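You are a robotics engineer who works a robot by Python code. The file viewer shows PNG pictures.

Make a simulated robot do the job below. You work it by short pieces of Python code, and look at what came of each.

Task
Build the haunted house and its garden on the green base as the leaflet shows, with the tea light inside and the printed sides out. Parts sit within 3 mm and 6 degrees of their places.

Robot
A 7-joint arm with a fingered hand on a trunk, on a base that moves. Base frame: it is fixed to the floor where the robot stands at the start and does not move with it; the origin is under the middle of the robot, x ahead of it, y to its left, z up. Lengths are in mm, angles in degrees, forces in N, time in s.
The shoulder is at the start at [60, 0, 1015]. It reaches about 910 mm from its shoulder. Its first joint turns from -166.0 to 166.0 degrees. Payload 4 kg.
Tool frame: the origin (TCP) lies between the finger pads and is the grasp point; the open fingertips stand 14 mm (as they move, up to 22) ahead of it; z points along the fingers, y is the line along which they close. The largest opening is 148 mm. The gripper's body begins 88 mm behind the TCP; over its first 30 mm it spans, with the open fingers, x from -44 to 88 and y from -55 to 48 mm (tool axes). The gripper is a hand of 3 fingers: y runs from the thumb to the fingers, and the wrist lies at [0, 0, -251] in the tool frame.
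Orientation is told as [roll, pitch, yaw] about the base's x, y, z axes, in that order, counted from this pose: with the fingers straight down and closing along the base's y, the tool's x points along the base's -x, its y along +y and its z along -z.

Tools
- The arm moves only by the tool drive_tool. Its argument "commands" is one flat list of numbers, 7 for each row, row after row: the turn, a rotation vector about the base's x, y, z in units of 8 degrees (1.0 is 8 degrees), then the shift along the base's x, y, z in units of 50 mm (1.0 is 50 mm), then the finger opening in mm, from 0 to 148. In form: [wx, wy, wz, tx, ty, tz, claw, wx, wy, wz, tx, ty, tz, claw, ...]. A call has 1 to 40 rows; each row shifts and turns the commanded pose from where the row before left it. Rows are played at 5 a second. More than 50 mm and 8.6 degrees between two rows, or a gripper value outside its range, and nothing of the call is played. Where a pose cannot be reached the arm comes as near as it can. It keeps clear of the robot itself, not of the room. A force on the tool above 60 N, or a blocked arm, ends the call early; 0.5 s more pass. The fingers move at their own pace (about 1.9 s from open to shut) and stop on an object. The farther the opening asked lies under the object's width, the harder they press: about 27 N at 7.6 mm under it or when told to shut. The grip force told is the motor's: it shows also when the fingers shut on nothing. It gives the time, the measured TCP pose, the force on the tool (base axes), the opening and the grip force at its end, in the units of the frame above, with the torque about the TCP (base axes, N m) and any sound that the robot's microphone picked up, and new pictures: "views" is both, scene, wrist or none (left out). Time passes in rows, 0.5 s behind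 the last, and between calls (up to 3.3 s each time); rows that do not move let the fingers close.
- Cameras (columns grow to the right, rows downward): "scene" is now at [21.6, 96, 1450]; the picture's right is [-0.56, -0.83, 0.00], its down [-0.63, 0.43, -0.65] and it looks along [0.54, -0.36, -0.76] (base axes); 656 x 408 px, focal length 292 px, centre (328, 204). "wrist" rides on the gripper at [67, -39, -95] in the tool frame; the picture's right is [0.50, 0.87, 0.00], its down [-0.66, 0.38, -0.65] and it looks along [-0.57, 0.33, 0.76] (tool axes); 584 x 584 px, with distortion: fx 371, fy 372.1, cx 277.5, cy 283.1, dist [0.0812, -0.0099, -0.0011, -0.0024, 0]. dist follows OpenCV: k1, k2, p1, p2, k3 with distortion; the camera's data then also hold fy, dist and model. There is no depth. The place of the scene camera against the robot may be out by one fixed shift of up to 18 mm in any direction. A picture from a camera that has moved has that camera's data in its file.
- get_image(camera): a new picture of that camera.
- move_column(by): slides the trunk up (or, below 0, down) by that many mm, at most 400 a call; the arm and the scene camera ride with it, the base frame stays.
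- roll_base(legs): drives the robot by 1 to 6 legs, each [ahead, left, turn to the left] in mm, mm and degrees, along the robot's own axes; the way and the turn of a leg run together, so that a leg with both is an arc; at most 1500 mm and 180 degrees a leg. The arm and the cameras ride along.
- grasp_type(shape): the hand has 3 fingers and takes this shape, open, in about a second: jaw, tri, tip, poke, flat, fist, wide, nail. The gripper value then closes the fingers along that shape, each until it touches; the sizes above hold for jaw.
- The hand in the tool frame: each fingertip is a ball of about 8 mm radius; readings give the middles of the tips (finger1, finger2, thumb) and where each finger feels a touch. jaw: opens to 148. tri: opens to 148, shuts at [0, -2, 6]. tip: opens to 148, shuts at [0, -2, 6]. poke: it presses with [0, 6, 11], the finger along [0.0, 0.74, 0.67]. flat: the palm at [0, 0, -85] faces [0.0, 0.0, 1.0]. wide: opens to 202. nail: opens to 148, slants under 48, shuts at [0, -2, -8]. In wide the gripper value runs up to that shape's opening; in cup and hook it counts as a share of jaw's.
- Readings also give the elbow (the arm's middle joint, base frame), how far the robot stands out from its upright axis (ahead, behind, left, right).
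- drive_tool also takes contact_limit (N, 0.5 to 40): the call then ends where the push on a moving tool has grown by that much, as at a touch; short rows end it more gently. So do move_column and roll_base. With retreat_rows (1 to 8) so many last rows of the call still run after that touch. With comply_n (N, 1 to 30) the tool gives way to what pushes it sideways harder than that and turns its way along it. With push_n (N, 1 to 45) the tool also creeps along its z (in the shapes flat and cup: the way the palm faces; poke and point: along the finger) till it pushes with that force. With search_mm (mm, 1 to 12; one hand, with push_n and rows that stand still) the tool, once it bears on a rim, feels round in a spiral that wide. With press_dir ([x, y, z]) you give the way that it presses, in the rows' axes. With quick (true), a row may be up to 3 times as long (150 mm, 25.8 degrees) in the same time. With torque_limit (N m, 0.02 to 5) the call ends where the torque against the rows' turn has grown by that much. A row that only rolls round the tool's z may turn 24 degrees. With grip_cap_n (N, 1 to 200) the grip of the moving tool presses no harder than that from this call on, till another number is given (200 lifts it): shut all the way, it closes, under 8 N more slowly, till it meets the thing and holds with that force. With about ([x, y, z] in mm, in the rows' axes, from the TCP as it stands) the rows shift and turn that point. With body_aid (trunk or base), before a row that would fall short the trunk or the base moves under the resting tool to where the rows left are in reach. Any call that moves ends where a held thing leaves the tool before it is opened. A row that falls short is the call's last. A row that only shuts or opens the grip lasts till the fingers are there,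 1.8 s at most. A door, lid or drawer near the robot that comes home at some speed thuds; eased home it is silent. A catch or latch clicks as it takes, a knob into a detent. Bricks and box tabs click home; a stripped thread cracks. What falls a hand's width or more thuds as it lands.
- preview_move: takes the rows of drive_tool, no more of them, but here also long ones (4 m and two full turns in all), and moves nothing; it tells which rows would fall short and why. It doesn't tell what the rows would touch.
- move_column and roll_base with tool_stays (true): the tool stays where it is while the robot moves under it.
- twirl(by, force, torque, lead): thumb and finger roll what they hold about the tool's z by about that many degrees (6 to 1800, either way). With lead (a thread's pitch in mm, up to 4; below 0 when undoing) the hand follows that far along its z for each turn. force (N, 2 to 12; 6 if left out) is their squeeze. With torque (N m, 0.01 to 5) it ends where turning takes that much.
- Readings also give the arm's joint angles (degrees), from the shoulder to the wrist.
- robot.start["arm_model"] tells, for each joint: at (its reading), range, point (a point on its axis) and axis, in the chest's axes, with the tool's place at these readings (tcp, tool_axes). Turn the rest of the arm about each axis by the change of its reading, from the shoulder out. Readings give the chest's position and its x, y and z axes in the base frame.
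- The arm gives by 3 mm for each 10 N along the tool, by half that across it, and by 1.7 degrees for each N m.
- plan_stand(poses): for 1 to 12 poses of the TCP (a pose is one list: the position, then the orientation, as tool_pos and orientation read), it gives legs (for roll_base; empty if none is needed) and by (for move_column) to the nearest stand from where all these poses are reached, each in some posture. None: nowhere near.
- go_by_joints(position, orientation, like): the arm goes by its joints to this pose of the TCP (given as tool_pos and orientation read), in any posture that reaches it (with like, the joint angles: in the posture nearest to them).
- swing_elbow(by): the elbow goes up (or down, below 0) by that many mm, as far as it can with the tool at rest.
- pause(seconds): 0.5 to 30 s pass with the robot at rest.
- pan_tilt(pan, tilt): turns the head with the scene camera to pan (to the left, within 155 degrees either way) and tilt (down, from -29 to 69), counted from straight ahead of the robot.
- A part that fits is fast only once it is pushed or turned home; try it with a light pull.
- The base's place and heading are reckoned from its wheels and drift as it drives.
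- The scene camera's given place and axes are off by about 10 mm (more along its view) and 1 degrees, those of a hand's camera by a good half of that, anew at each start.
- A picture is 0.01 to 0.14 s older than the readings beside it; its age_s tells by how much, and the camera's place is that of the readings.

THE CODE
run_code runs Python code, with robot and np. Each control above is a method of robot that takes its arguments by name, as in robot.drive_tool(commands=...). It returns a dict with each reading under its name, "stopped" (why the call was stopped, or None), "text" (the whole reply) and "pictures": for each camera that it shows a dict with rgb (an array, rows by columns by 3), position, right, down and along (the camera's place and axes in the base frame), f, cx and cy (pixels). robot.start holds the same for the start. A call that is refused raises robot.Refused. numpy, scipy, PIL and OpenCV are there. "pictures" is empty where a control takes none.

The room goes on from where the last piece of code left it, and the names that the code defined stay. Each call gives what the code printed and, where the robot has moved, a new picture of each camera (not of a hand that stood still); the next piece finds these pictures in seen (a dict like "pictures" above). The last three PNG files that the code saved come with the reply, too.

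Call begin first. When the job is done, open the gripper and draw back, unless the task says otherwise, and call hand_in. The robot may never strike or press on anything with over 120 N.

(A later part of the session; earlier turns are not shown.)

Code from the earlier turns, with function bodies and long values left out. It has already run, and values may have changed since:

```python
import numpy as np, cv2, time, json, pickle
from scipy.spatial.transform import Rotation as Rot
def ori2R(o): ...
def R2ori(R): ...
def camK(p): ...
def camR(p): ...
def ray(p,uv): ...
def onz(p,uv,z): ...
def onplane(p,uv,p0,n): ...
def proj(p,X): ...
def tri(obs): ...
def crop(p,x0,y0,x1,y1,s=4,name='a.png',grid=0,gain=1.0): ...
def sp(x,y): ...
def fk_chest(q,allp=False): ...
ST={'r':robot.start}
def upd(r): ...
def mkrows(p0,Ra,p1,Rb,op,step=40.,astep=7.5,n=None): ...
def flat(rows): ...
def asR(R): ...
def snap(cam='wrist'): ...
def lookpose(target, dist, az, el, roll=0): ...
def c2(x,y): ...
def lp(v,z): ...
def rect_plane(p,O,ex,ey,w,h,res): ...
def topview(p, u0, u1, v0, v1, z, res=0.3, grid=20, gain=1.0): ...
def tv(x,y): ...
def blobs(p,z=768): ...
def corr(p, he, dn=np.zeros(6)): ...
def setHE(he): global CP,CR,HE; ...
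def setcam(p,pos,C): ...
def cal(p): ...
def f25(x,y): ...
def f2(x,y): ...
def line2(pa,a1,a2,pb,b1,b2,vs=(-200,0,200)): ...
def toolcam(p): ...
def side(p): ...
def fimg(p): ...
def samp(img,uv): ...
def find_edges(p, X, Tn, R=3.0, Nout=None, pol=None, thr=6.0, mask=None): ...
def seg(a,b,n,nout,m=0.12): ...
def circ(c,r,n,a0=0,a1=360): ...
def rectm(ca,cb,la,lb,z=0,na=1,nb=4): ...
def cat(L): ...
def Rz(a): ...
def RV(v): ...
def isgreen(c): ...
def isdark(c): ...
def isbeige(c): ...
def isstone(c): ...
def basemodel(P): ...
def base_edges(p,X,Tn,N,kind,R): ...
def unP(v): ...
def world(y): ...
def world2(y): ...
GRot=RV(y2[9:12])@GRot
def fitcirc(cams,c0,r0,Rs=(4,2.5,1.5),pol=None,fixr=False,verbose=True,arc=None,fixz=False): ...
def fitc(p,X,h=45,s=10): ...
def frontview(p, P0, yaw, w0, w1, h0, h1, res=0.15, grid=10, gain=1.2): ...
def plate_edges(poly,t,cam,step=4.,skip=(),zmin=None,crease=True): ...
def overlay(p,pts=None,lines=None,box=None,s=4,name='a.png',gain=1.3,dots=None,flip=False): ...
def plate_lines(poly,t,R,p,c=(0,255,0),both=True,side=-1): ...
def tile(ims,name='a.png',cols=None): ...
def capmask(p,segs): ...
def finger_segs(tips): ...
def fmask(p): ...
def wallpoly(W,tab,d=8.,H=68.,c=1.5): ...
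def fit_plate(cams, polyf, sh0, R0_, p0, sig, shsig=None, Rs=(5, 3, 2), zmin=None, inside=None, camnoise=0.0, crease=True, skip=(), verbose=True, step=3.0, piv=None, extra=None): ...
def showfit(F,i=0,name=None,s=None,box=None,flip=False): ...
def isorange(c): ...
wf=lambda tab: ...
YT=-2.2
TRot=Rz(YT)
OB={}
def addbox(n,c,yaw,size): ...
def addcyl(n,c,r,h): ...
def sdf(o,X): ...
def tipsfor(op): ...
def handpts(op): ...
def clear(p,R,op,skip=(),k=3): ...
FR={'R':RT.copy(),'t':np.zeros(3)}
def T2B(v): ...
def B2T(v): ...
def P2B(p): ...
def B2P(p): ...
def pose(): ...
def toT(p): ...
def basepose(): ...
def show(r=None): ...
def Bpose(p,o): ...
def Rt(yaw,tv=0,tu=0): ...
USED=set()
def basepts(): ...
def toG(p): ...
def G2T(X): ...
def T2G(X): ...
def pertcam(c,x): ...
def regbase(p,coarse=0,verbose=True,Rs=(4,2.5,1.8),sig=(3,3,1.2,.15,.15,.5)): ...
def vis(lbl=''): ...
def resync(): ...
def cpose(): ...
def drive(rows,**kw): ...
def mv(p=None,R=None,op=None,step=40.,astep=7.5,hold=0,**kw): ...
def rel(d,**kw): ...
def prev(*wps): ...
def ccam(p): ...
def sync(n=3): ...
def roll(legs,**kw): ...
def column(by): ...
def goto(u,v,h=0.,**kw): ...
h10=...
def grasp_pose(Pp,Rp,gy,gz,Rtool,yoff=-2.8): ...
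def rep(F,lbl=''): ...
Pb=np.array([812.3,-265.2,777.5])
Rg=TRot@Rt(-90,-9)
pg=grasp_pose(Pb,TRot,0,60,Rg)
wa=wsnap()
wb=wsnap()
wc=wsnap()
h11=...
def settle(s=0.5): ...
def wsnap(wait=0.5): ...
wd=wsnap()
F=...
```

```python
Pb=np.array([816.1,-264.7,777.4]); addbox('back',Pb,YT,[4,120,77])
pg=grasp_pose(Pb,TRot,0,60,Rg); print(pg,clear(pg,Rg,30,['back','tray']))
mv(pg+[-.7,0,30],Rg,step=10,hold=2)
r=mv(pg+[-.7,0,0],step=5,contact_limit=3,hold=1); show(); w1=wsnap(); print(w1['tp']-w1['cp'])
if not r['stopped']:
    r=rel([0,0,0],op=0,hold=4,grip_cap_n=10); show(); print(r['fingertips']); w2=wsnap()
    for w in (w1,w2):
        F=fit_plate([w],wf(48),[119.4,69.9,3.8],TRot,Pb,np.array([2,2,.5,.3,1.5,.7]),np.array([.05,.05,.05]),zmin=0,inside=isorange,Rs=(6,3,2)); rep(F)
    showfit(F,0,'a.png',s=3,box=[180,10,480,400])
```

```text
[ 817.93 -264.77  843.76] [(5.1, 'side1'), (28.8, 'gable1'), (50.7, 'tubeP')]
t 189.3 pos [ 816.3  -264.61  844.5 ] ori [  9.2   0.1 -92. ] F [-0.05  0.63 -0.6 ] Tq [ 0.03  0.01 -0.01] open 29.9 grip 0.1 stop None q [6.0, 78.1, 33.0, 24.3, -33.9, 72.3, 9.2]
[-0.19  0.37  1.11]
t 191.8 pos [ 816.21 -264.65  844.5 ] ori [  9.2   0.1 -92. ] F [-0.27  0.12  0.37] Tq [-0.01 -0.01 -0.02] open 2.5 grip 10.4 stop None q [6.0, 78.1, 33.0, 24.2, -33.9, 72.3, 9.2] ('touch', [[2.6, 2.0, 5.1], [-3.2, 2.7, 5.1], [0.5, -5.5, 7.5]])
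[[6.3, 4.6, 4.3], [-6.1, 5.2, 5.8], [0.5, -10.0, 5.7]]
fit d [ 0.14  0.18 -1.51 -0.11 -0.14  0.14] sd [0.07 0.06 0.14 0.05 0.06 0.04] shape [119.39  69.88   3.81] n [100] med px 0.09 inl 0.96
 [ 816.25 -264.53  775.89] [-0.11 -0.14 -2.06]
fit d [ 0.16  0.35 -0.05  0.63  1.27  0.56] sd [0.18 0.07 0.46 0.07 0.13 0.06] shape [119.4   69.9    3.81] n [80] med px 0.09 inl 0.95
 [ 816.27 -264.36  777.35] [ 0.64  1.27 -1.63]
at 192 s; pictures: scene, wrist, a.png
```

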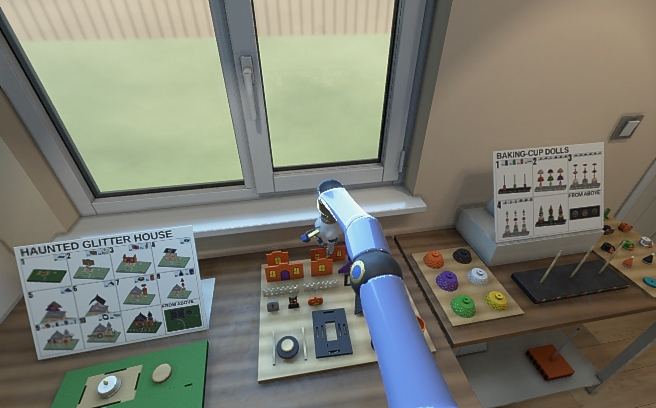

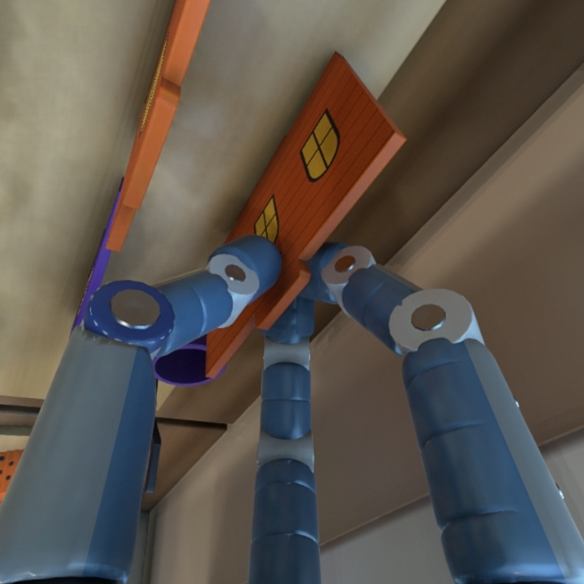

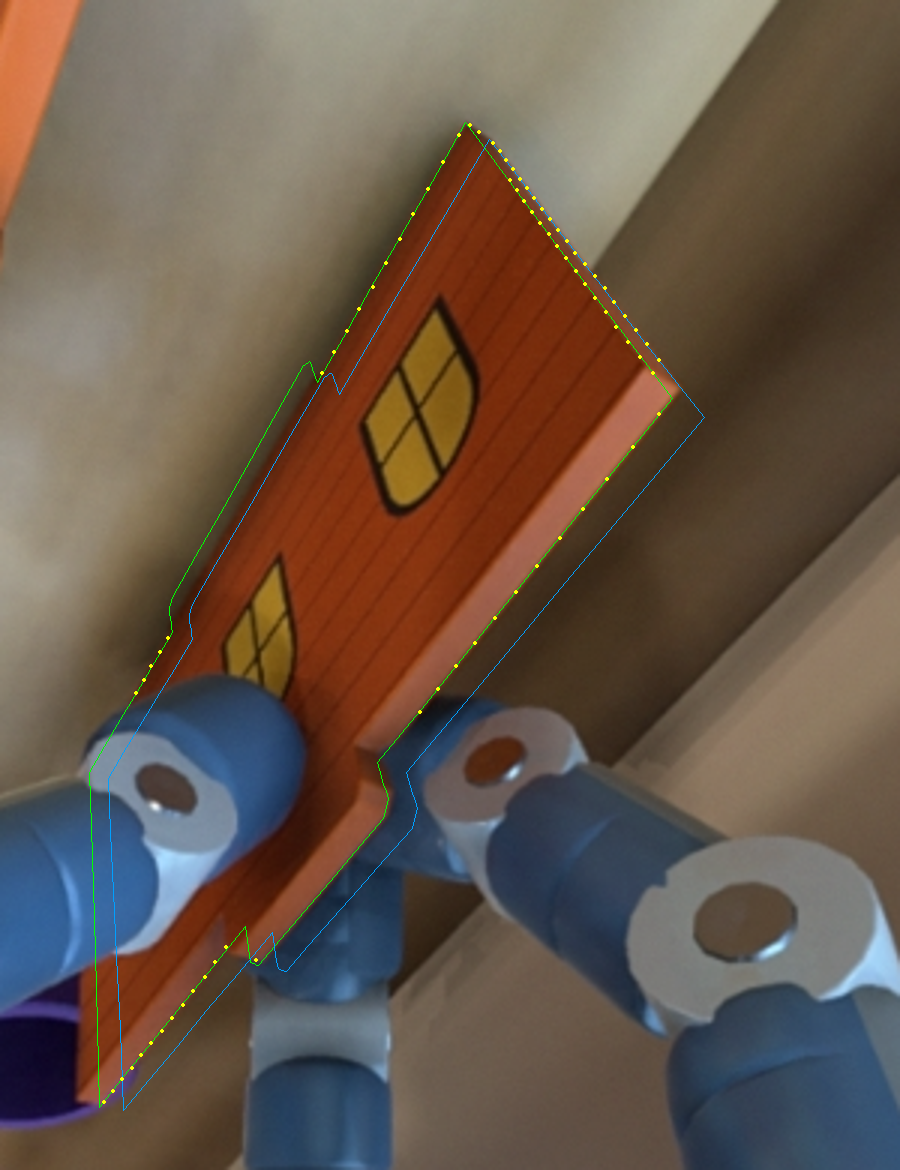

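```python
h12=r'''
def score(F,cams,zmin=None,skip=()):
    tot=0
    for c,(uv,n,kd,fr,sx) in zip(F['cams'],F['E']):
        if len(uv)==0: continue
        pa=np.array(F['poly'],float); a=pa[kd[:,0]]; b=pa[(kd[:,0]+1)%len(pa)]; X=np.c_[sx*F['t']/2,a+fr[:,None]*(b-a)]@F['R'].T+F['p']
        r=((proj(c,X)-uv)*n).sum(1); tot+=np.exp(-0.5*(r/0.5)**2).sum()
    return tot
def mfit(cams,polyf,sh0,R0_,p0,sig,shsig,starts,piv=(0,0,0),**kw):
    piv=np.array(piv,float); out=[]
    for st in starts:
        st=np.array(st,float); R=R0_@RV(st[3:]); p=p0+R0_@(piv+st[:3])-R@piv
        try: F=fit_plate(cams,polyf,sh0,R,p,np.array(sig,float),np.array(shsig,float),piv=piv,verbose=False,**kw)
        except Exception as e: continue
        out.append((score(F,cams),F))
    out.sort(key=lambda x:-x[0]); F=out[0][1]; F['score']=out[0][0]
    print('scores',[int(o[0]) for o in out[:6]],'n',[len(e[0]) for e in F['E']],'sd',F['sd'][:6],'shape',F['sh']); return F
def grid(dx=(0,),dy=(0,),dz=(0,),rx=(0,),ry=(0,),rz=(0,)):
    import itertools; return list(itertools.product(dx,dy,dz,rx,ry,rz))
'''
open('h12.py','w').write(h12); exec(h12)
F=mfit([w2],wf(48),[119.4,69.9,3.8],TRot,Pb,[2,2,.5,.3,1.5,.7],[.05]*3,grid(ry=(-4,-2,0)),zmin=0,inside=isorange,Rs=(6,3,2)); rep(F)
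r=rel([-0.5,0,14],step=2,contact_limit=6,hold=1); show(); print(r['fingertips']); w3=wsnap(); print(w3['F'])
crop(w3,180,10,480,400,3)
```

```text
scores [88, 72, 70] n [96] sd [0.07 0.06 0.17 0.05 0.05 0.04] shape [119.39  69.89   3.82]
 [ 816.42 -264.44  776.86] [-0.05 -1.78 -2.04]
t 194.3 pos [ 817.55 -265.5   860.  ] ori [  9.2   0.2 -92. ] F [ 0.95 -1.23 -0.1 ] Tq [ 0.01 -0.01  0.02] open 2.5 grip 10.2 stop None q [5.5, 77.7, 33.0, 22.2, -33.6, 74.4, 8.5] ('touch', [[2.4, 1.7, 5.1], [-2.8, 2.7, 5.2], [0.4, -5.3, 6.1]])
[[6.3, 4.6, 4.3], [-6.1, 5.2, 5.8], [0.5, -10.0, 5.7]]
[ 0.06  0.3  -0.42]
at 195 s; pictures: scene, wrist, a.png
```

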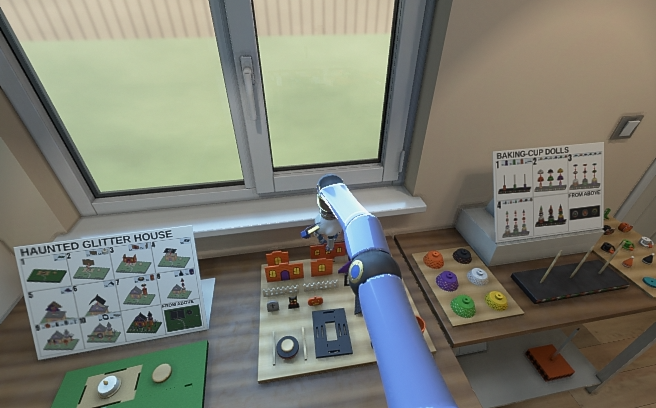

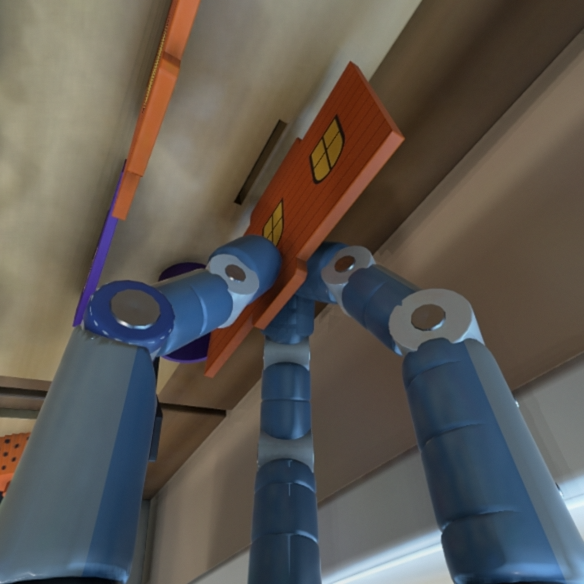

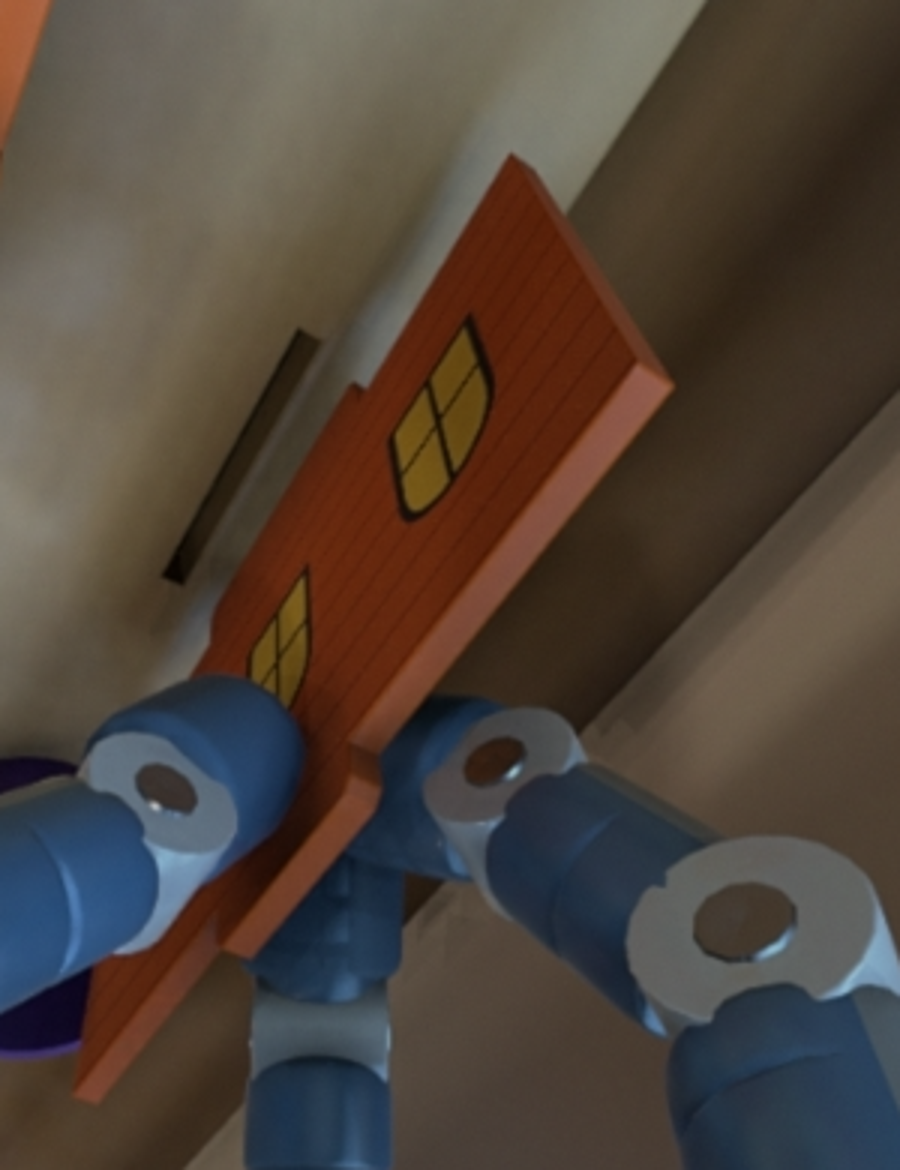

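```python
p,R=cpose(); mv([800,-265,900],step=15); mv([790,-265,965],step=20); show()
mv([520,-230,970],TRot@Rt(-90),step=30,hold=2); w4=wsnap(); show()
RH=np.array([[0,1,0],[1,0,0],[0,0,-1.]])   # part axes in the tool frame (printed side to the thumb)
def wf2(s): return wallpoly(s[0],s[3],d=s[4],H=s[1],c=s[5]),s[2]
F=mfit([toolcam(w4)],wf2,[119.4,69.9,3.8,48,9,1.5],RH,np.array([0,-2.6,66.]),[1,2,2,2,5,2],[.05,.05,.05,1,2,.7],grid(ry=(-3,0,3)),piv=(0,0,60),inside=isorange,Rs=(6,3,2)); print(F['p'],Rot.from_matrix(RH.T@F['R']).as_rotvec(degrees=True))
tile([showfit(F,0,s=8,box=[230,100,330,240]),crop(w4,230,100,330,240,8,None,gain=1.3)])
```

```text
t 197.5 pos [ 790.73 -266.51  967.6 ] ori [  8.9   0.1 -92. ] F [-0.26  0.11 -1.  ] Tq [-0.    0.01  0.05] open 2.5 grip 9.8 stop None q [9.2, 62.7, 33.2, 34.8, -30.8, 78.5, 11.1] ('touch', [None, [-2.9, 2.2, 5.8], [-0.4, -5.0, 6.2]])
t 200.4 pos [ 519.09 -229.17  973.2 ] ori [  0.    0.1 -92. ] F [-0.24  0.21 -0.2 ] Tq [ 0.    0.   -0.02] open 2.5 grip 10.2 stop None q [33.9, 20.7, 46.9, 111.4, -18.2, 55.5, 23.3] ('touch', [None, None, [-0.5, -5.5, 6.0]])
scores [124, 123, 123] n [134] sd [0.08 0.05 0.22 0.05 0.05 0.03] shape [119.4   69.9    3.89  48.07   9.95   2.  ]
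[ 0.1  -2.74 67.3 ] [ 0.   -0.14 -0.08]
at 200 s; pictures: scene, wrist, a.png
```

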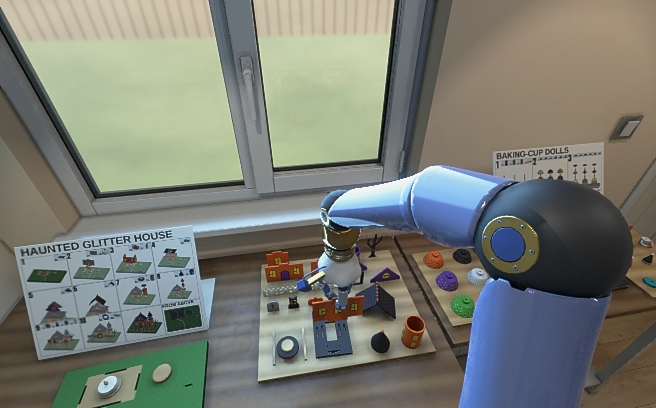

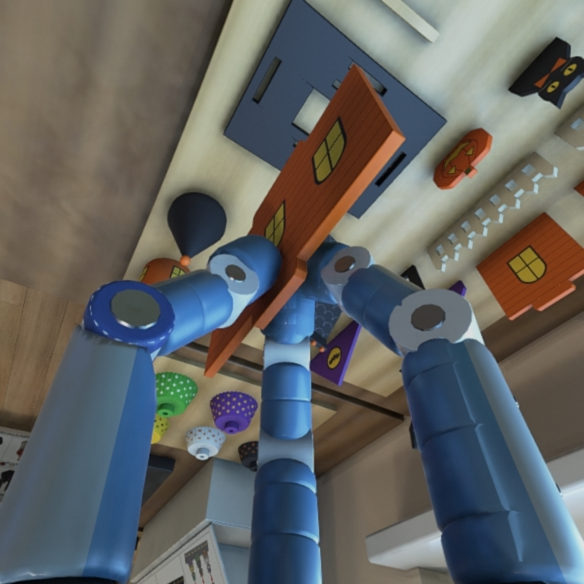

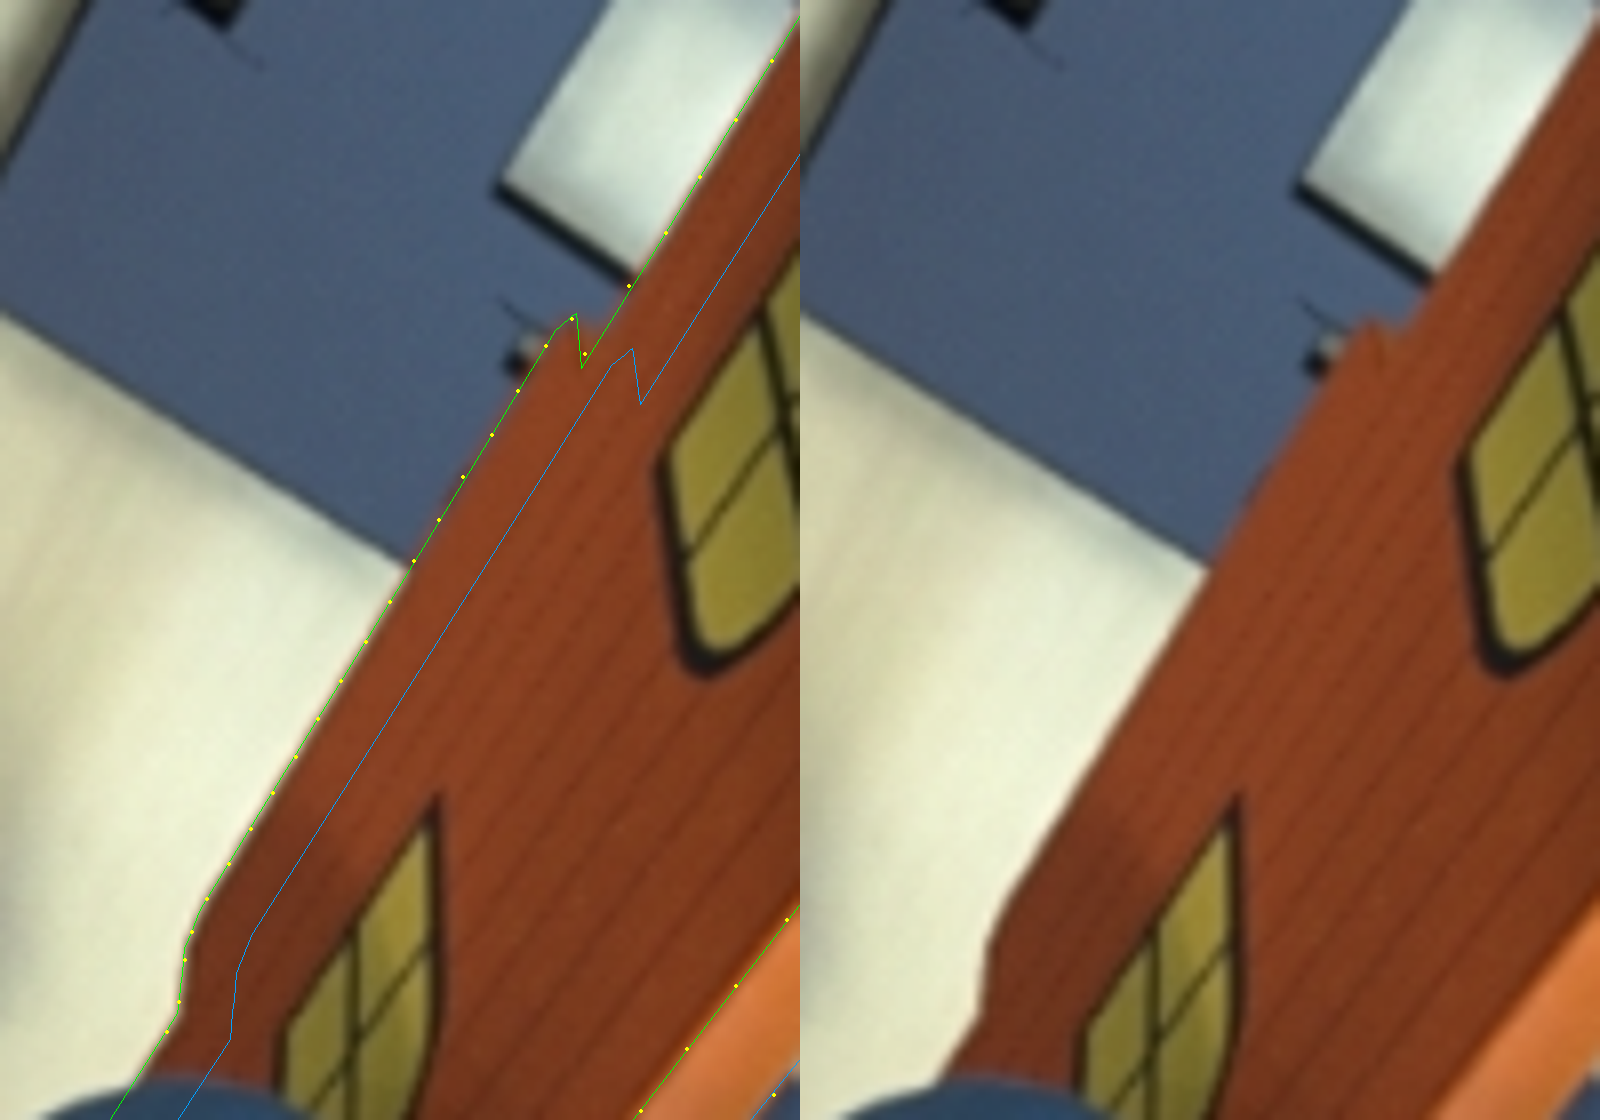

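```python
del OB['back']; HB=F
rel([0,0,0],grip_cap_n=18,hold=3); show()
b=basepose(); roll([[-30,75,0],[0,78,-b[2]]]); goto(54,-115); sync(2)
print(prev(([480,100,990],Rt(0)),(G2T([86,48,130]),GRot@Rt(90)),(G2T([86,48,67]),GRot@Rt(90))))
mv([480,100,990],Rt(0),step=30); show()
mv(G2T([84,48,150]),GRot@Rt(90),step=30,hold=2); show(); w=wsnap()
c=regbase(w,coarse=5); overlay(c,lines=[],dots=[(c['E'],(255,255,0))],box=[0,0,584,584],s=2)
```

```text
t 201.3 pos [ 519.09 -229.17  973.2 ] ori [  0.    0.1 -92. ] F [ 0.08 -0.05 -0.44] Tq [-0.02  0.   -0.02] open 2.5 grip 18.4 stop None q [33.9, 20.8, 46.9, 111.4, -18.2, 55.5, 23.3] ('touch', [None, None, [0.6, -5.2, 6.6]])
base [  25.06 -111.76    0.  ] None
base [  58.64 -112.88    0.4 ] None
every row is in reach
t 209.8 pos [479.   101.38 987.9 ] ori [0.2 0.1 0.2] F [-0.2 -0.3  0.4] Tq [0.05 0.   0.  ] open 2.5 grip 17.4 stop None q [21.9, 31.6, 68.3, 106.9, -32.5, 64.2, -31.6] ('touch', [None, None, [-0.2, -5.4, 6.0]])
t 212.9 pos [555.96 319.85 928.3 ] ori [ 0.1  0.3 93.3] F [0.49 0.23 0.28] Tq [-0.01 -0.01  0.01] open 2.5 grip 17.9 stop None q [-21.4, 68.0, 64.9, 51.8, -57.5, 85.8, -116.2] ('touch', [None, None, [-0.2, -5.5, 6.1]])
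reg [ 1.02 -2.56 -0.09  0.02 -0.1  -0.19] sd [0.16 0.22 0.19 0.05 0.04 0.02] n [170, 102, 28, 41] med 0.08
at 213 s; pictures: scene, wrist, a.png
```

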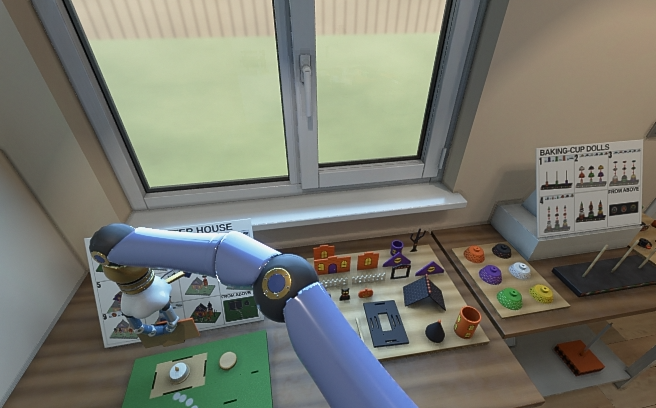

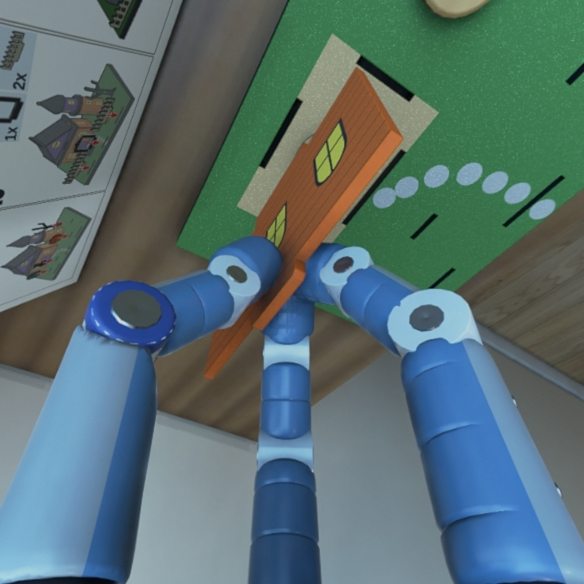

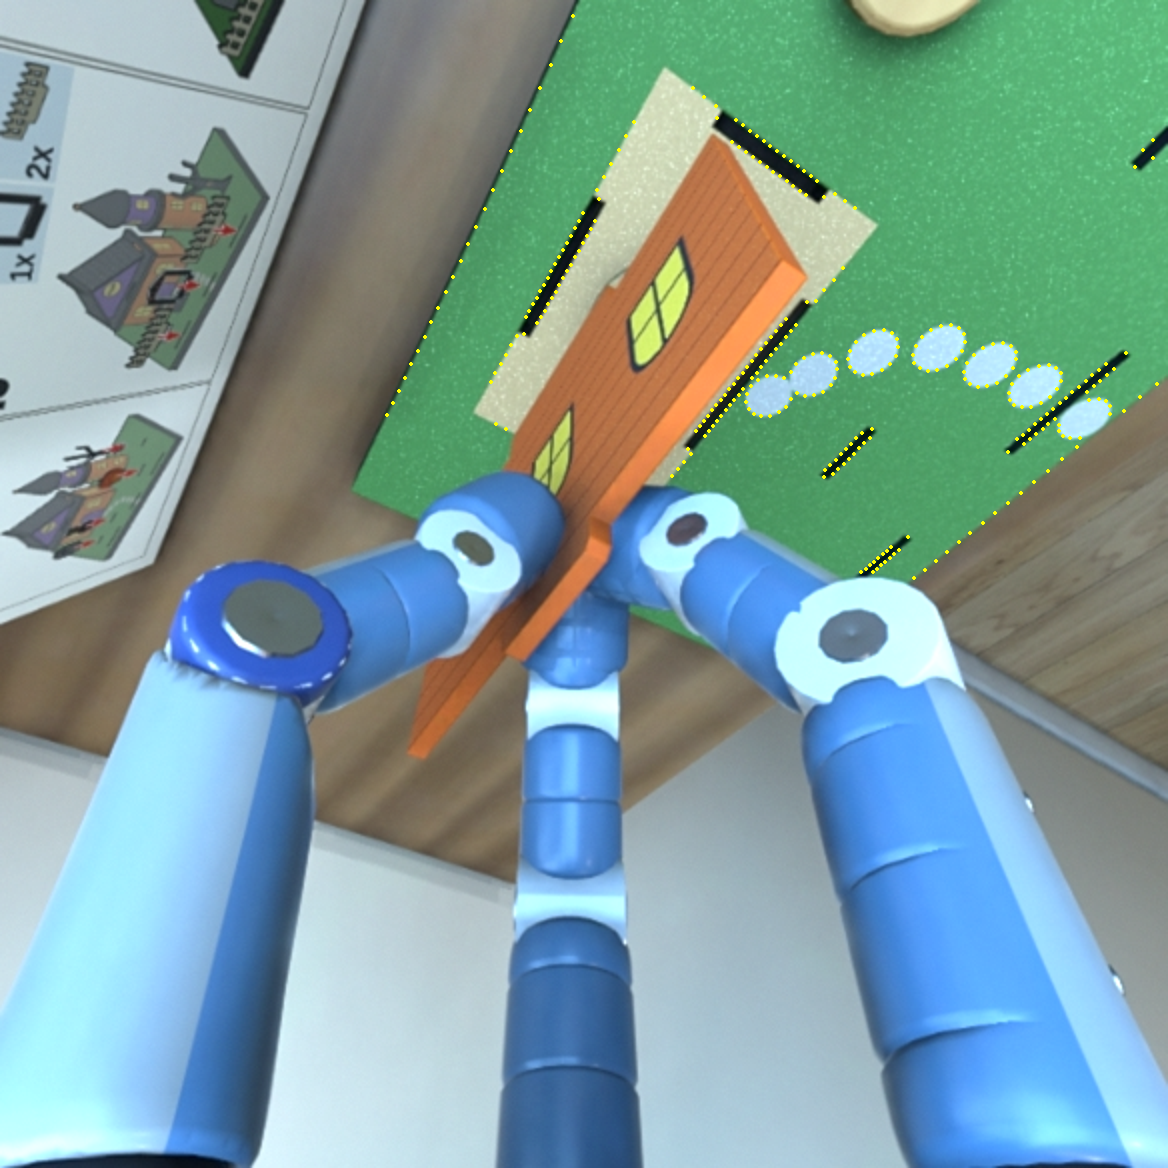

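```python
h13=r'''
def refix(cs):
    # shift the table frame so that the commanded poses agree with what the pictures of the base gave
    dy=np.mean([Rot.from_matrix(GRot@c['tR']@c['kin']['cR'].T).as_rotvec(degrees=True)[2] for c in cs])
    Q=Rz(dy); t=np.mean([G2T(c['tp'])-Q@c['kin']['cp'] for c in cs],0); t[2]=0
    Rn=FR['R']@Q.T; FR['t']=FR['t']-Rn@t; FR['R']=Rn; print('frame yaw',round(dy,2),'base now',basepose())
H={}   # the held part: poly,t,inside,R,p (in the tool), target Rt_,pt (in G)
HIST=[]
def inhand(w,starts=((0,)*6,),sig=(1,1.5,1.5,2,3,2),Rs=(3,2),quiet=True):
    piv=H['R'].T@(np.array([0,-2.7,6.])-H['p']); out=[]; tc=toolcam(w)
    for st in starts:
        st=np.array(st,float); R=H['R']@RV(st[3:]); p=H['p']+H['R']@(piv+st[:3])-R@piv
        ex=(lambda R,p:np.r_[(R@piv+p-[0,-2.7,6.])[1:2]/0.25,(R@piv+p-H['R']@piv-H['p'])[2:]/H.get('zs',0.5)])
        F=fit_plate([tc],lambda s:(H['poly'],H['t']),[],R,p,np.array(sig,float),piv=piv,verbose=False,inside=H['inside'],Rs=Rs,step=H.get('step',3.),extra=ex,zmin=H.get('zmin'),skip=H.get('skip',()),crease=H.get('crease',True))
        out.append((score(F,[tc]),F))
    out.sort(key=lambda x:-x[0]); F=out[0][1]; F['score']=out[0][0]
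    if not quiet: print('scores',[int(o[0]) for o in out[:5]],'n',len(F['E'][0][0]),'sd',F['sd'][:6],'p',F['p'],'rot',Rot.from_matrix(RH.T@F['R']).as_rotvec(degrees=True))
    return F
def look(keep=True,starts=((0,)*6,),**kw):
    w=wsnap(); c=regbase(w,verbose=False,**kw); F=inhand(w,starts)
    if keep: H['R'],H['p']=F['R'],F['p']
    Rp=c['tR']@F['R']; pp=c['tp']+c['tR']@F['p']; Rt_,pt=H['Rt'],H['pt']
    tab=Rt_.T@(pp+Rp@[0,0,-H['d']]-pt); ang=Rot.from_matrix(Rt_.T@Rp).as_rotvec(degrees=True)
    D=c['tp']-T2G(w['cp']); dR=c['tR']@(GRot.T@w['cR']).T
    o=dict(w=w,c=c,F=F,tab=tab,ang=ang,D=D,dR=dR,Rp=Rp,pp=pp)
    if keep: HIST.append(o)
    print('tab',tab,'ang',ang,'D',D,'hand',F['p'],Rot.from_matrix(RH.T@F['R']).as_rotvec(degrees=True),'sc %d'%F['score'],'nb',len(c['E']),'F',w['F']); H['last']=o; return o
def aim(h,off=(0,0),ang=(0,0,0),n=5):
    # commanded pose that puts the tab's foot h above the surface
    hs=HIST[-n:]; D=np.mean([o['D'] for o in hs],0); dR=Rot.from_matrix([o['dR'] for o in hs]).mean().as_matrix()
    Rp=H['Rt']@RV(ang); Rd=Rp@H['R'].T; pp=H['pt']+H['Rt']@[off[0],off[1],h]-Rp@[0,0,-H['d']]
    return G2T(pp-Rd@H['p']-D),GRot@dR.T@Rd
def view(o=None,s=5,r=90,name='a.png'):
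    o=o or H['last']; c=o['c']; u,v=proj(c,H['pt']).astype(int); box=[max(0,u-r),max(0,v-r),min(584,u+r),min(584,v+r)]
    L=plate_lines(H['poly'],H['t'],o['Rp'],o['pp']); hl=H['tab']/2+.3
    L.append((np.array([[-2.15,-hl,0],[2.15,-hl,0],[2.15,hl,0],[-2.15,hl,0],[-2.15,-hl,0]])@H['Rt'].T+H['pt'],(255,0,255)))
    tile([overlay(c,lines=L,box=box,s=s,name=None,dots=[(o['F']['E'][0][0],(255,255,0))]),crop(c,*box,s,None,gain=1.3)],name)
'''
open('h13.py','w').write(h13); exec(h13)
refix([c])
H.update(poly=wallpoly(119.4,48,10,69.9,2),t=3.9,inside=isorange,R=HB['R'],p=HB['p'],Rt=Rz(180),pt=np.array([86,48,0.]),d=10,tab=48); HIST.clear()
o=look(starts=grid(ry=(-1,0,1)))
mv(*aim(25),step=15,hold=1); o=look()
mv(*aim(8),step=8,hold=1); o=look()
mv(*aim(3),step=4,hold=1); o=look(); view()
```

```text
frame yaw -0.19 base now [  57.97 -113.33    0.21]
tab [ 0.34  2.04 71.43] ang [-0.05 -1.54 -0.05] D [-0.1   0.04 -1.67] hand [-0.33 -1.13 66.9 ] [-0.22 -1.66  0.16] sc 102 nb 342 F [-0.07  0.07 -0.08]
tab [ 0.22  1.77 24.83] ang [ 0.02 -0.48  0.02] D [ 0.32 -1.72 -1.71] hand [-0.32 -0.97 67.01] [-0.19 -1.79  0.2 ] sc 103 nb 292 F [-0.18 -0.06 -0.06]
tab [-1.08  0.05  8.3 ] ang [-0.32  0.08  0.05] D [ 1.06 -1.31 -1.52] hand [-0.26 -0.98 66.89] [-0.16 -1.8   0.22] sc 109 nb 247 F [-0.04 -0.19 -0.11]
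tab [-0.46 -0.56  3.12] ang [-0.34 -0.    0.09] D [ 0.83 -0.87 -1.67] hand [-0.27 -0.93 66.74] [-0.18 -1.89  0.24] sc 111 nb 227 F [ 0.53  0.22 -0.14]
at 218 s; pictures: scene, wrist, a.png
```

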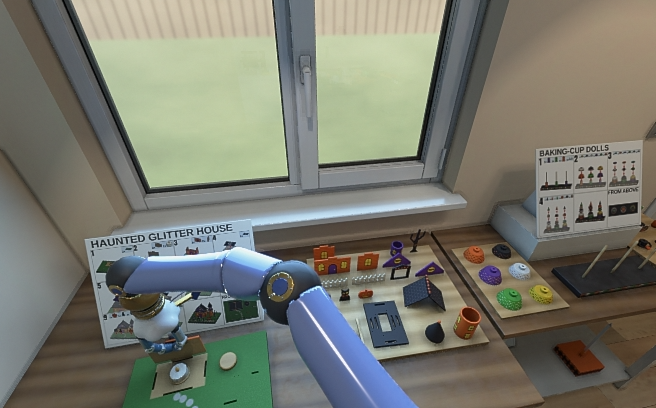

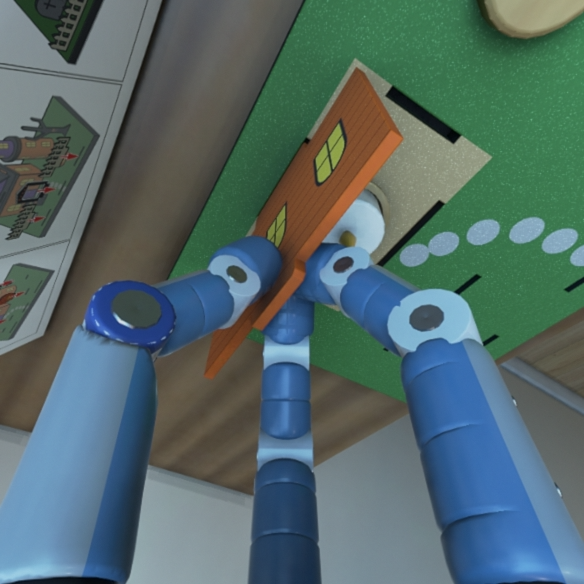

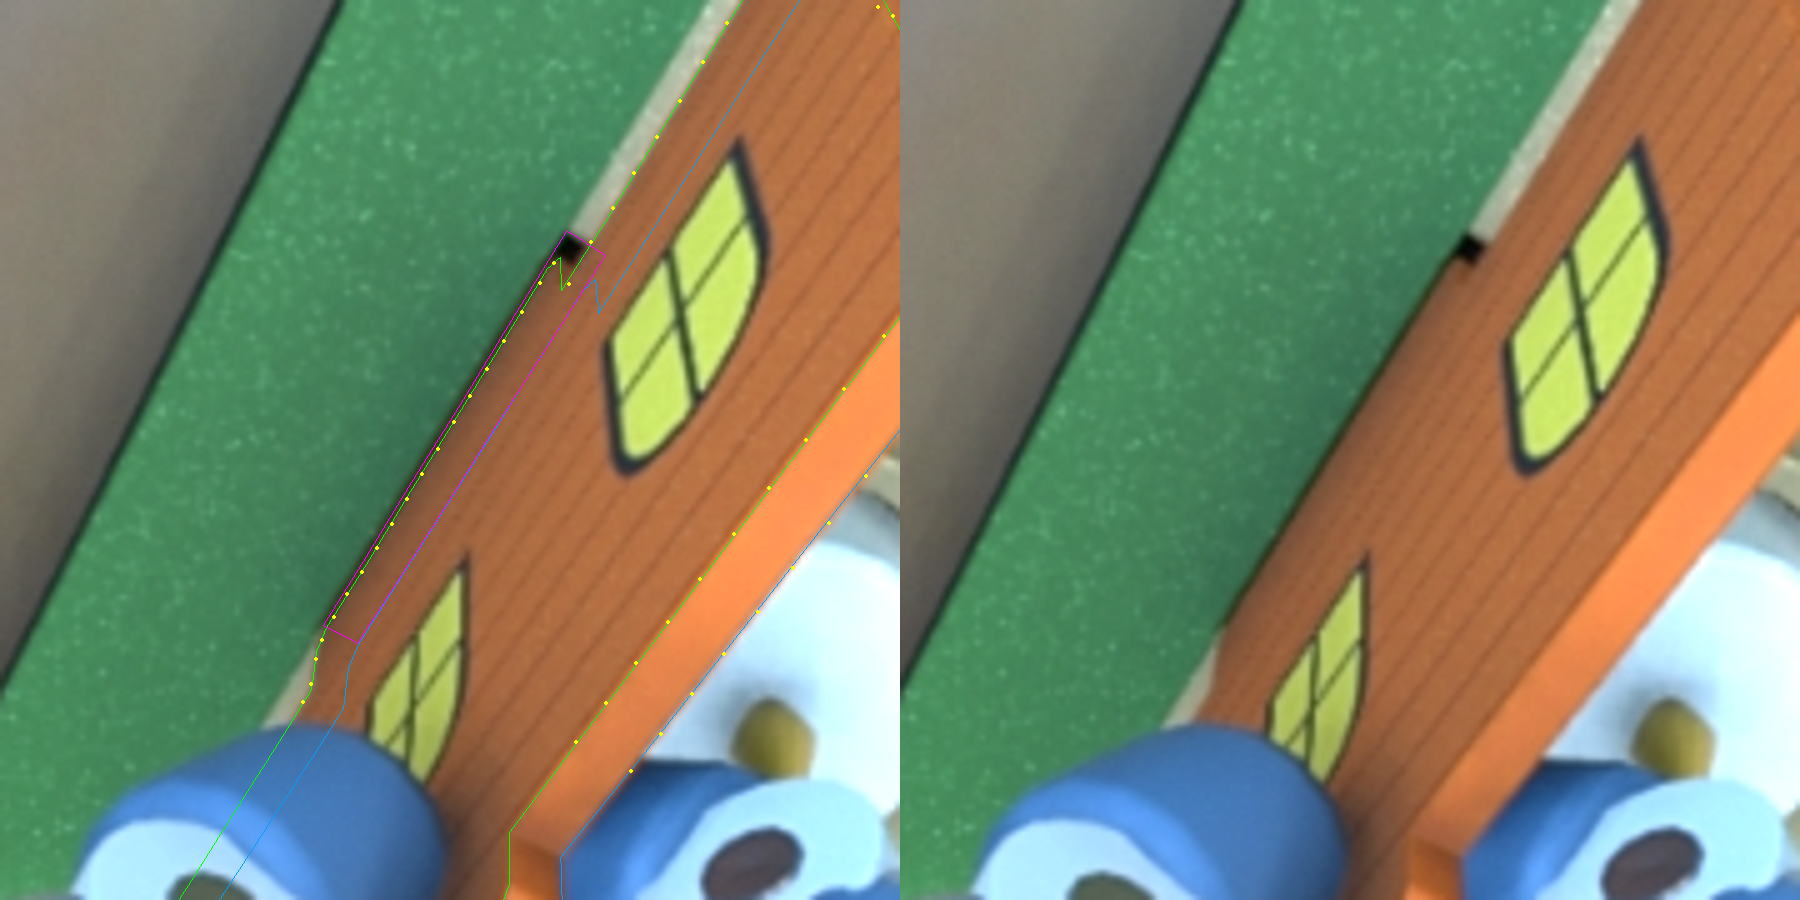

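```python
mv(*aim(1.5,n=3),step=4,hold=1); o=look()
p,R=aim(-5,n=3); r=mv(p,step=1,contact_limit=2.5); show(); o=look(keep=False); view()
```

```text
tab [ 0.58 -0.12  1.55] ang [ 0.21 -0.02  0.05] D [ 0.21 -0.93 -1.55] hand [-0.23 -1.05 66.77] [-0.12 -1.77  0.21] sc 107 nb 242 F [-0.08  0.23 -0.23]
t 221.3 pos [553.9  320.57 852.2 ] ori [-1.8   0.4  93.01] F [ 0.02 -1.08  0.6 ] Tq [-0.01 -0.01  0.01] open 2.5 grip 18.1 stop None q [-20.3, 73.1, 62.8, 58.3, -62.7, 77.0, -111.4] ('touch', [None, None, [0.0, -5.2, 6.2]])
tab [ 0.3  -0.13 -4.4 ] ang [0.74 0.35 0.07] D [-0.05  0.03 -0.97] hand [ 0.34 -1.42 66.79] [ 0.41 -1.44  0.25] sc 91 nb 220 F [ 0.18 -0.15  0.01]
at 222 s; pictures: scene, wrist, a.png
```

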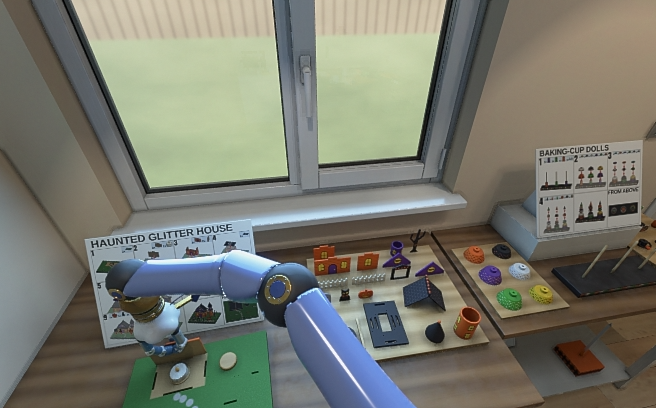

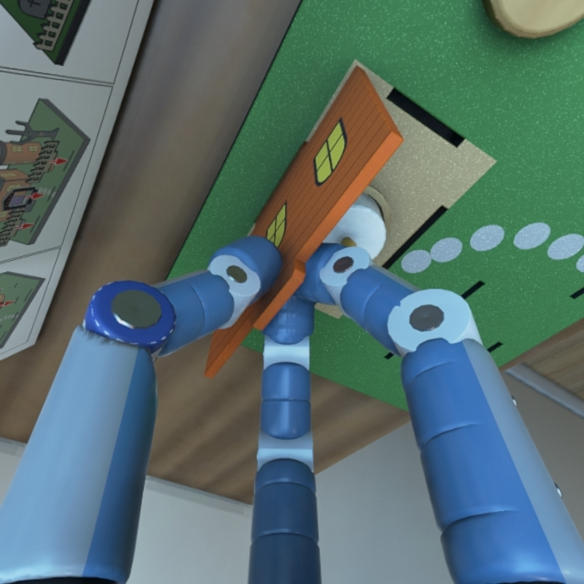

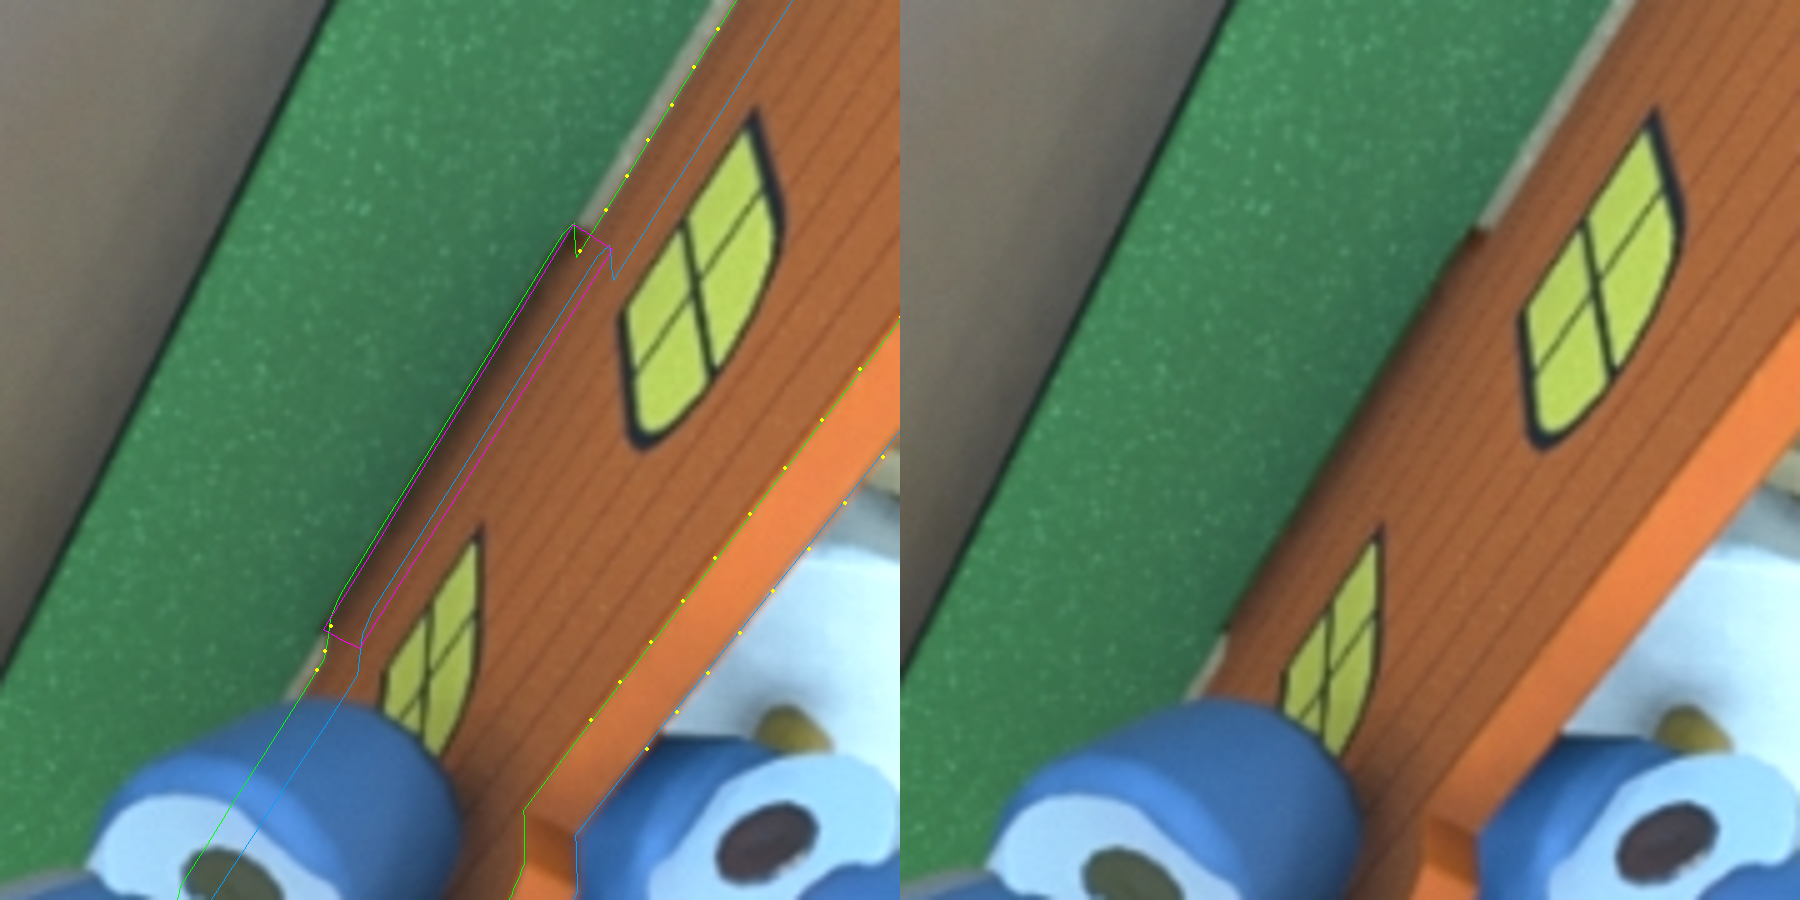

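```python
H['zmin']=0
r=rel([0,0,-8],step=1,contact_limit=4); show(); o=look(keep=False)
r=rel([0,0,0],op=26,hold=3); show()
rel([0,0,35],step=8,hold=1); w=wsnap(); USED.add('back'); c=regbase(w)
def check(c,poly,t,Rt_,pt,inside,starts=None,zmin=0,**kw):
    F=mfit(c,lambda s:(poly,t),[],Rt_,np.array(pt,float),[.5,.5,1,1,2,.7],[],starts or grid(ry=(-2,0,2)),zmin=zmin,inside=inside,Rs=(5,3,2),**kw)
    print('  off',Rt_.T@(F['p']-pt),'ang',Rot.from_matrix(Rt_.T@F['R']).as_rotvec(degrees=True)); return F
F=check([c],H['poly'],3.9,H['Rt'],H['pt'],isorange); showfit(F,0,'a.png')
```

```text
t 223.9 pos [555.75 320.81 847.6 ] ori [-1.8   0.4  93.01] F [ 0.08 -0.18  1.3 ] Tq [-0.02  0.03  0.  ] open 2.8 grip 17.9 stop stopped in row 8: the force on the tool changed by as much as was asked; the commanded pose now lies on the row's line, as far along as the tool got q [-20.3, 73.6, 62.5, 58.0, -62.7, 76.6, -111.7] ('touch', [None, None, [0.0, -4.5, 6.1]])
tab [-0.2  -0.23 -9.52] ang [-0.12 -0.51  0.04] D [ 1.52 -0.88 -1.13] hand [-0.51 -0.58 66.59] [-0.44 -2.23  0.22] sc 94 nb 193 F [-0.3  -0.5   1.53]
t 226.4 pos [555.81 320.94 847.1 ] ori [-1.8   0.4  93.01] F [ 0.05 -0.14  0.68] Tq [-0.02  0.    0.01] open 26.6 grip 0.1 stop None q [-20.3, 73.6, 62.5, 58.0, -62.7, 76.6, -111.7]
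reg [ 0.78 -0.06  0.33  0.07 -0.02  0.03] sd [0.13 0.19 0.19 0.05 0.04 0.02] n [95, 86, 13, 44] med 0.07
scores [106, 68, 59] n [128] sd [0.07 0.07 0.29 0.08 0.05 0.04] shape []
  off [-0.26 -0.24  0.28] ang [-0.1  -0.04  0.05]
at 228 s; pictures: scene, wrist, a.png
```

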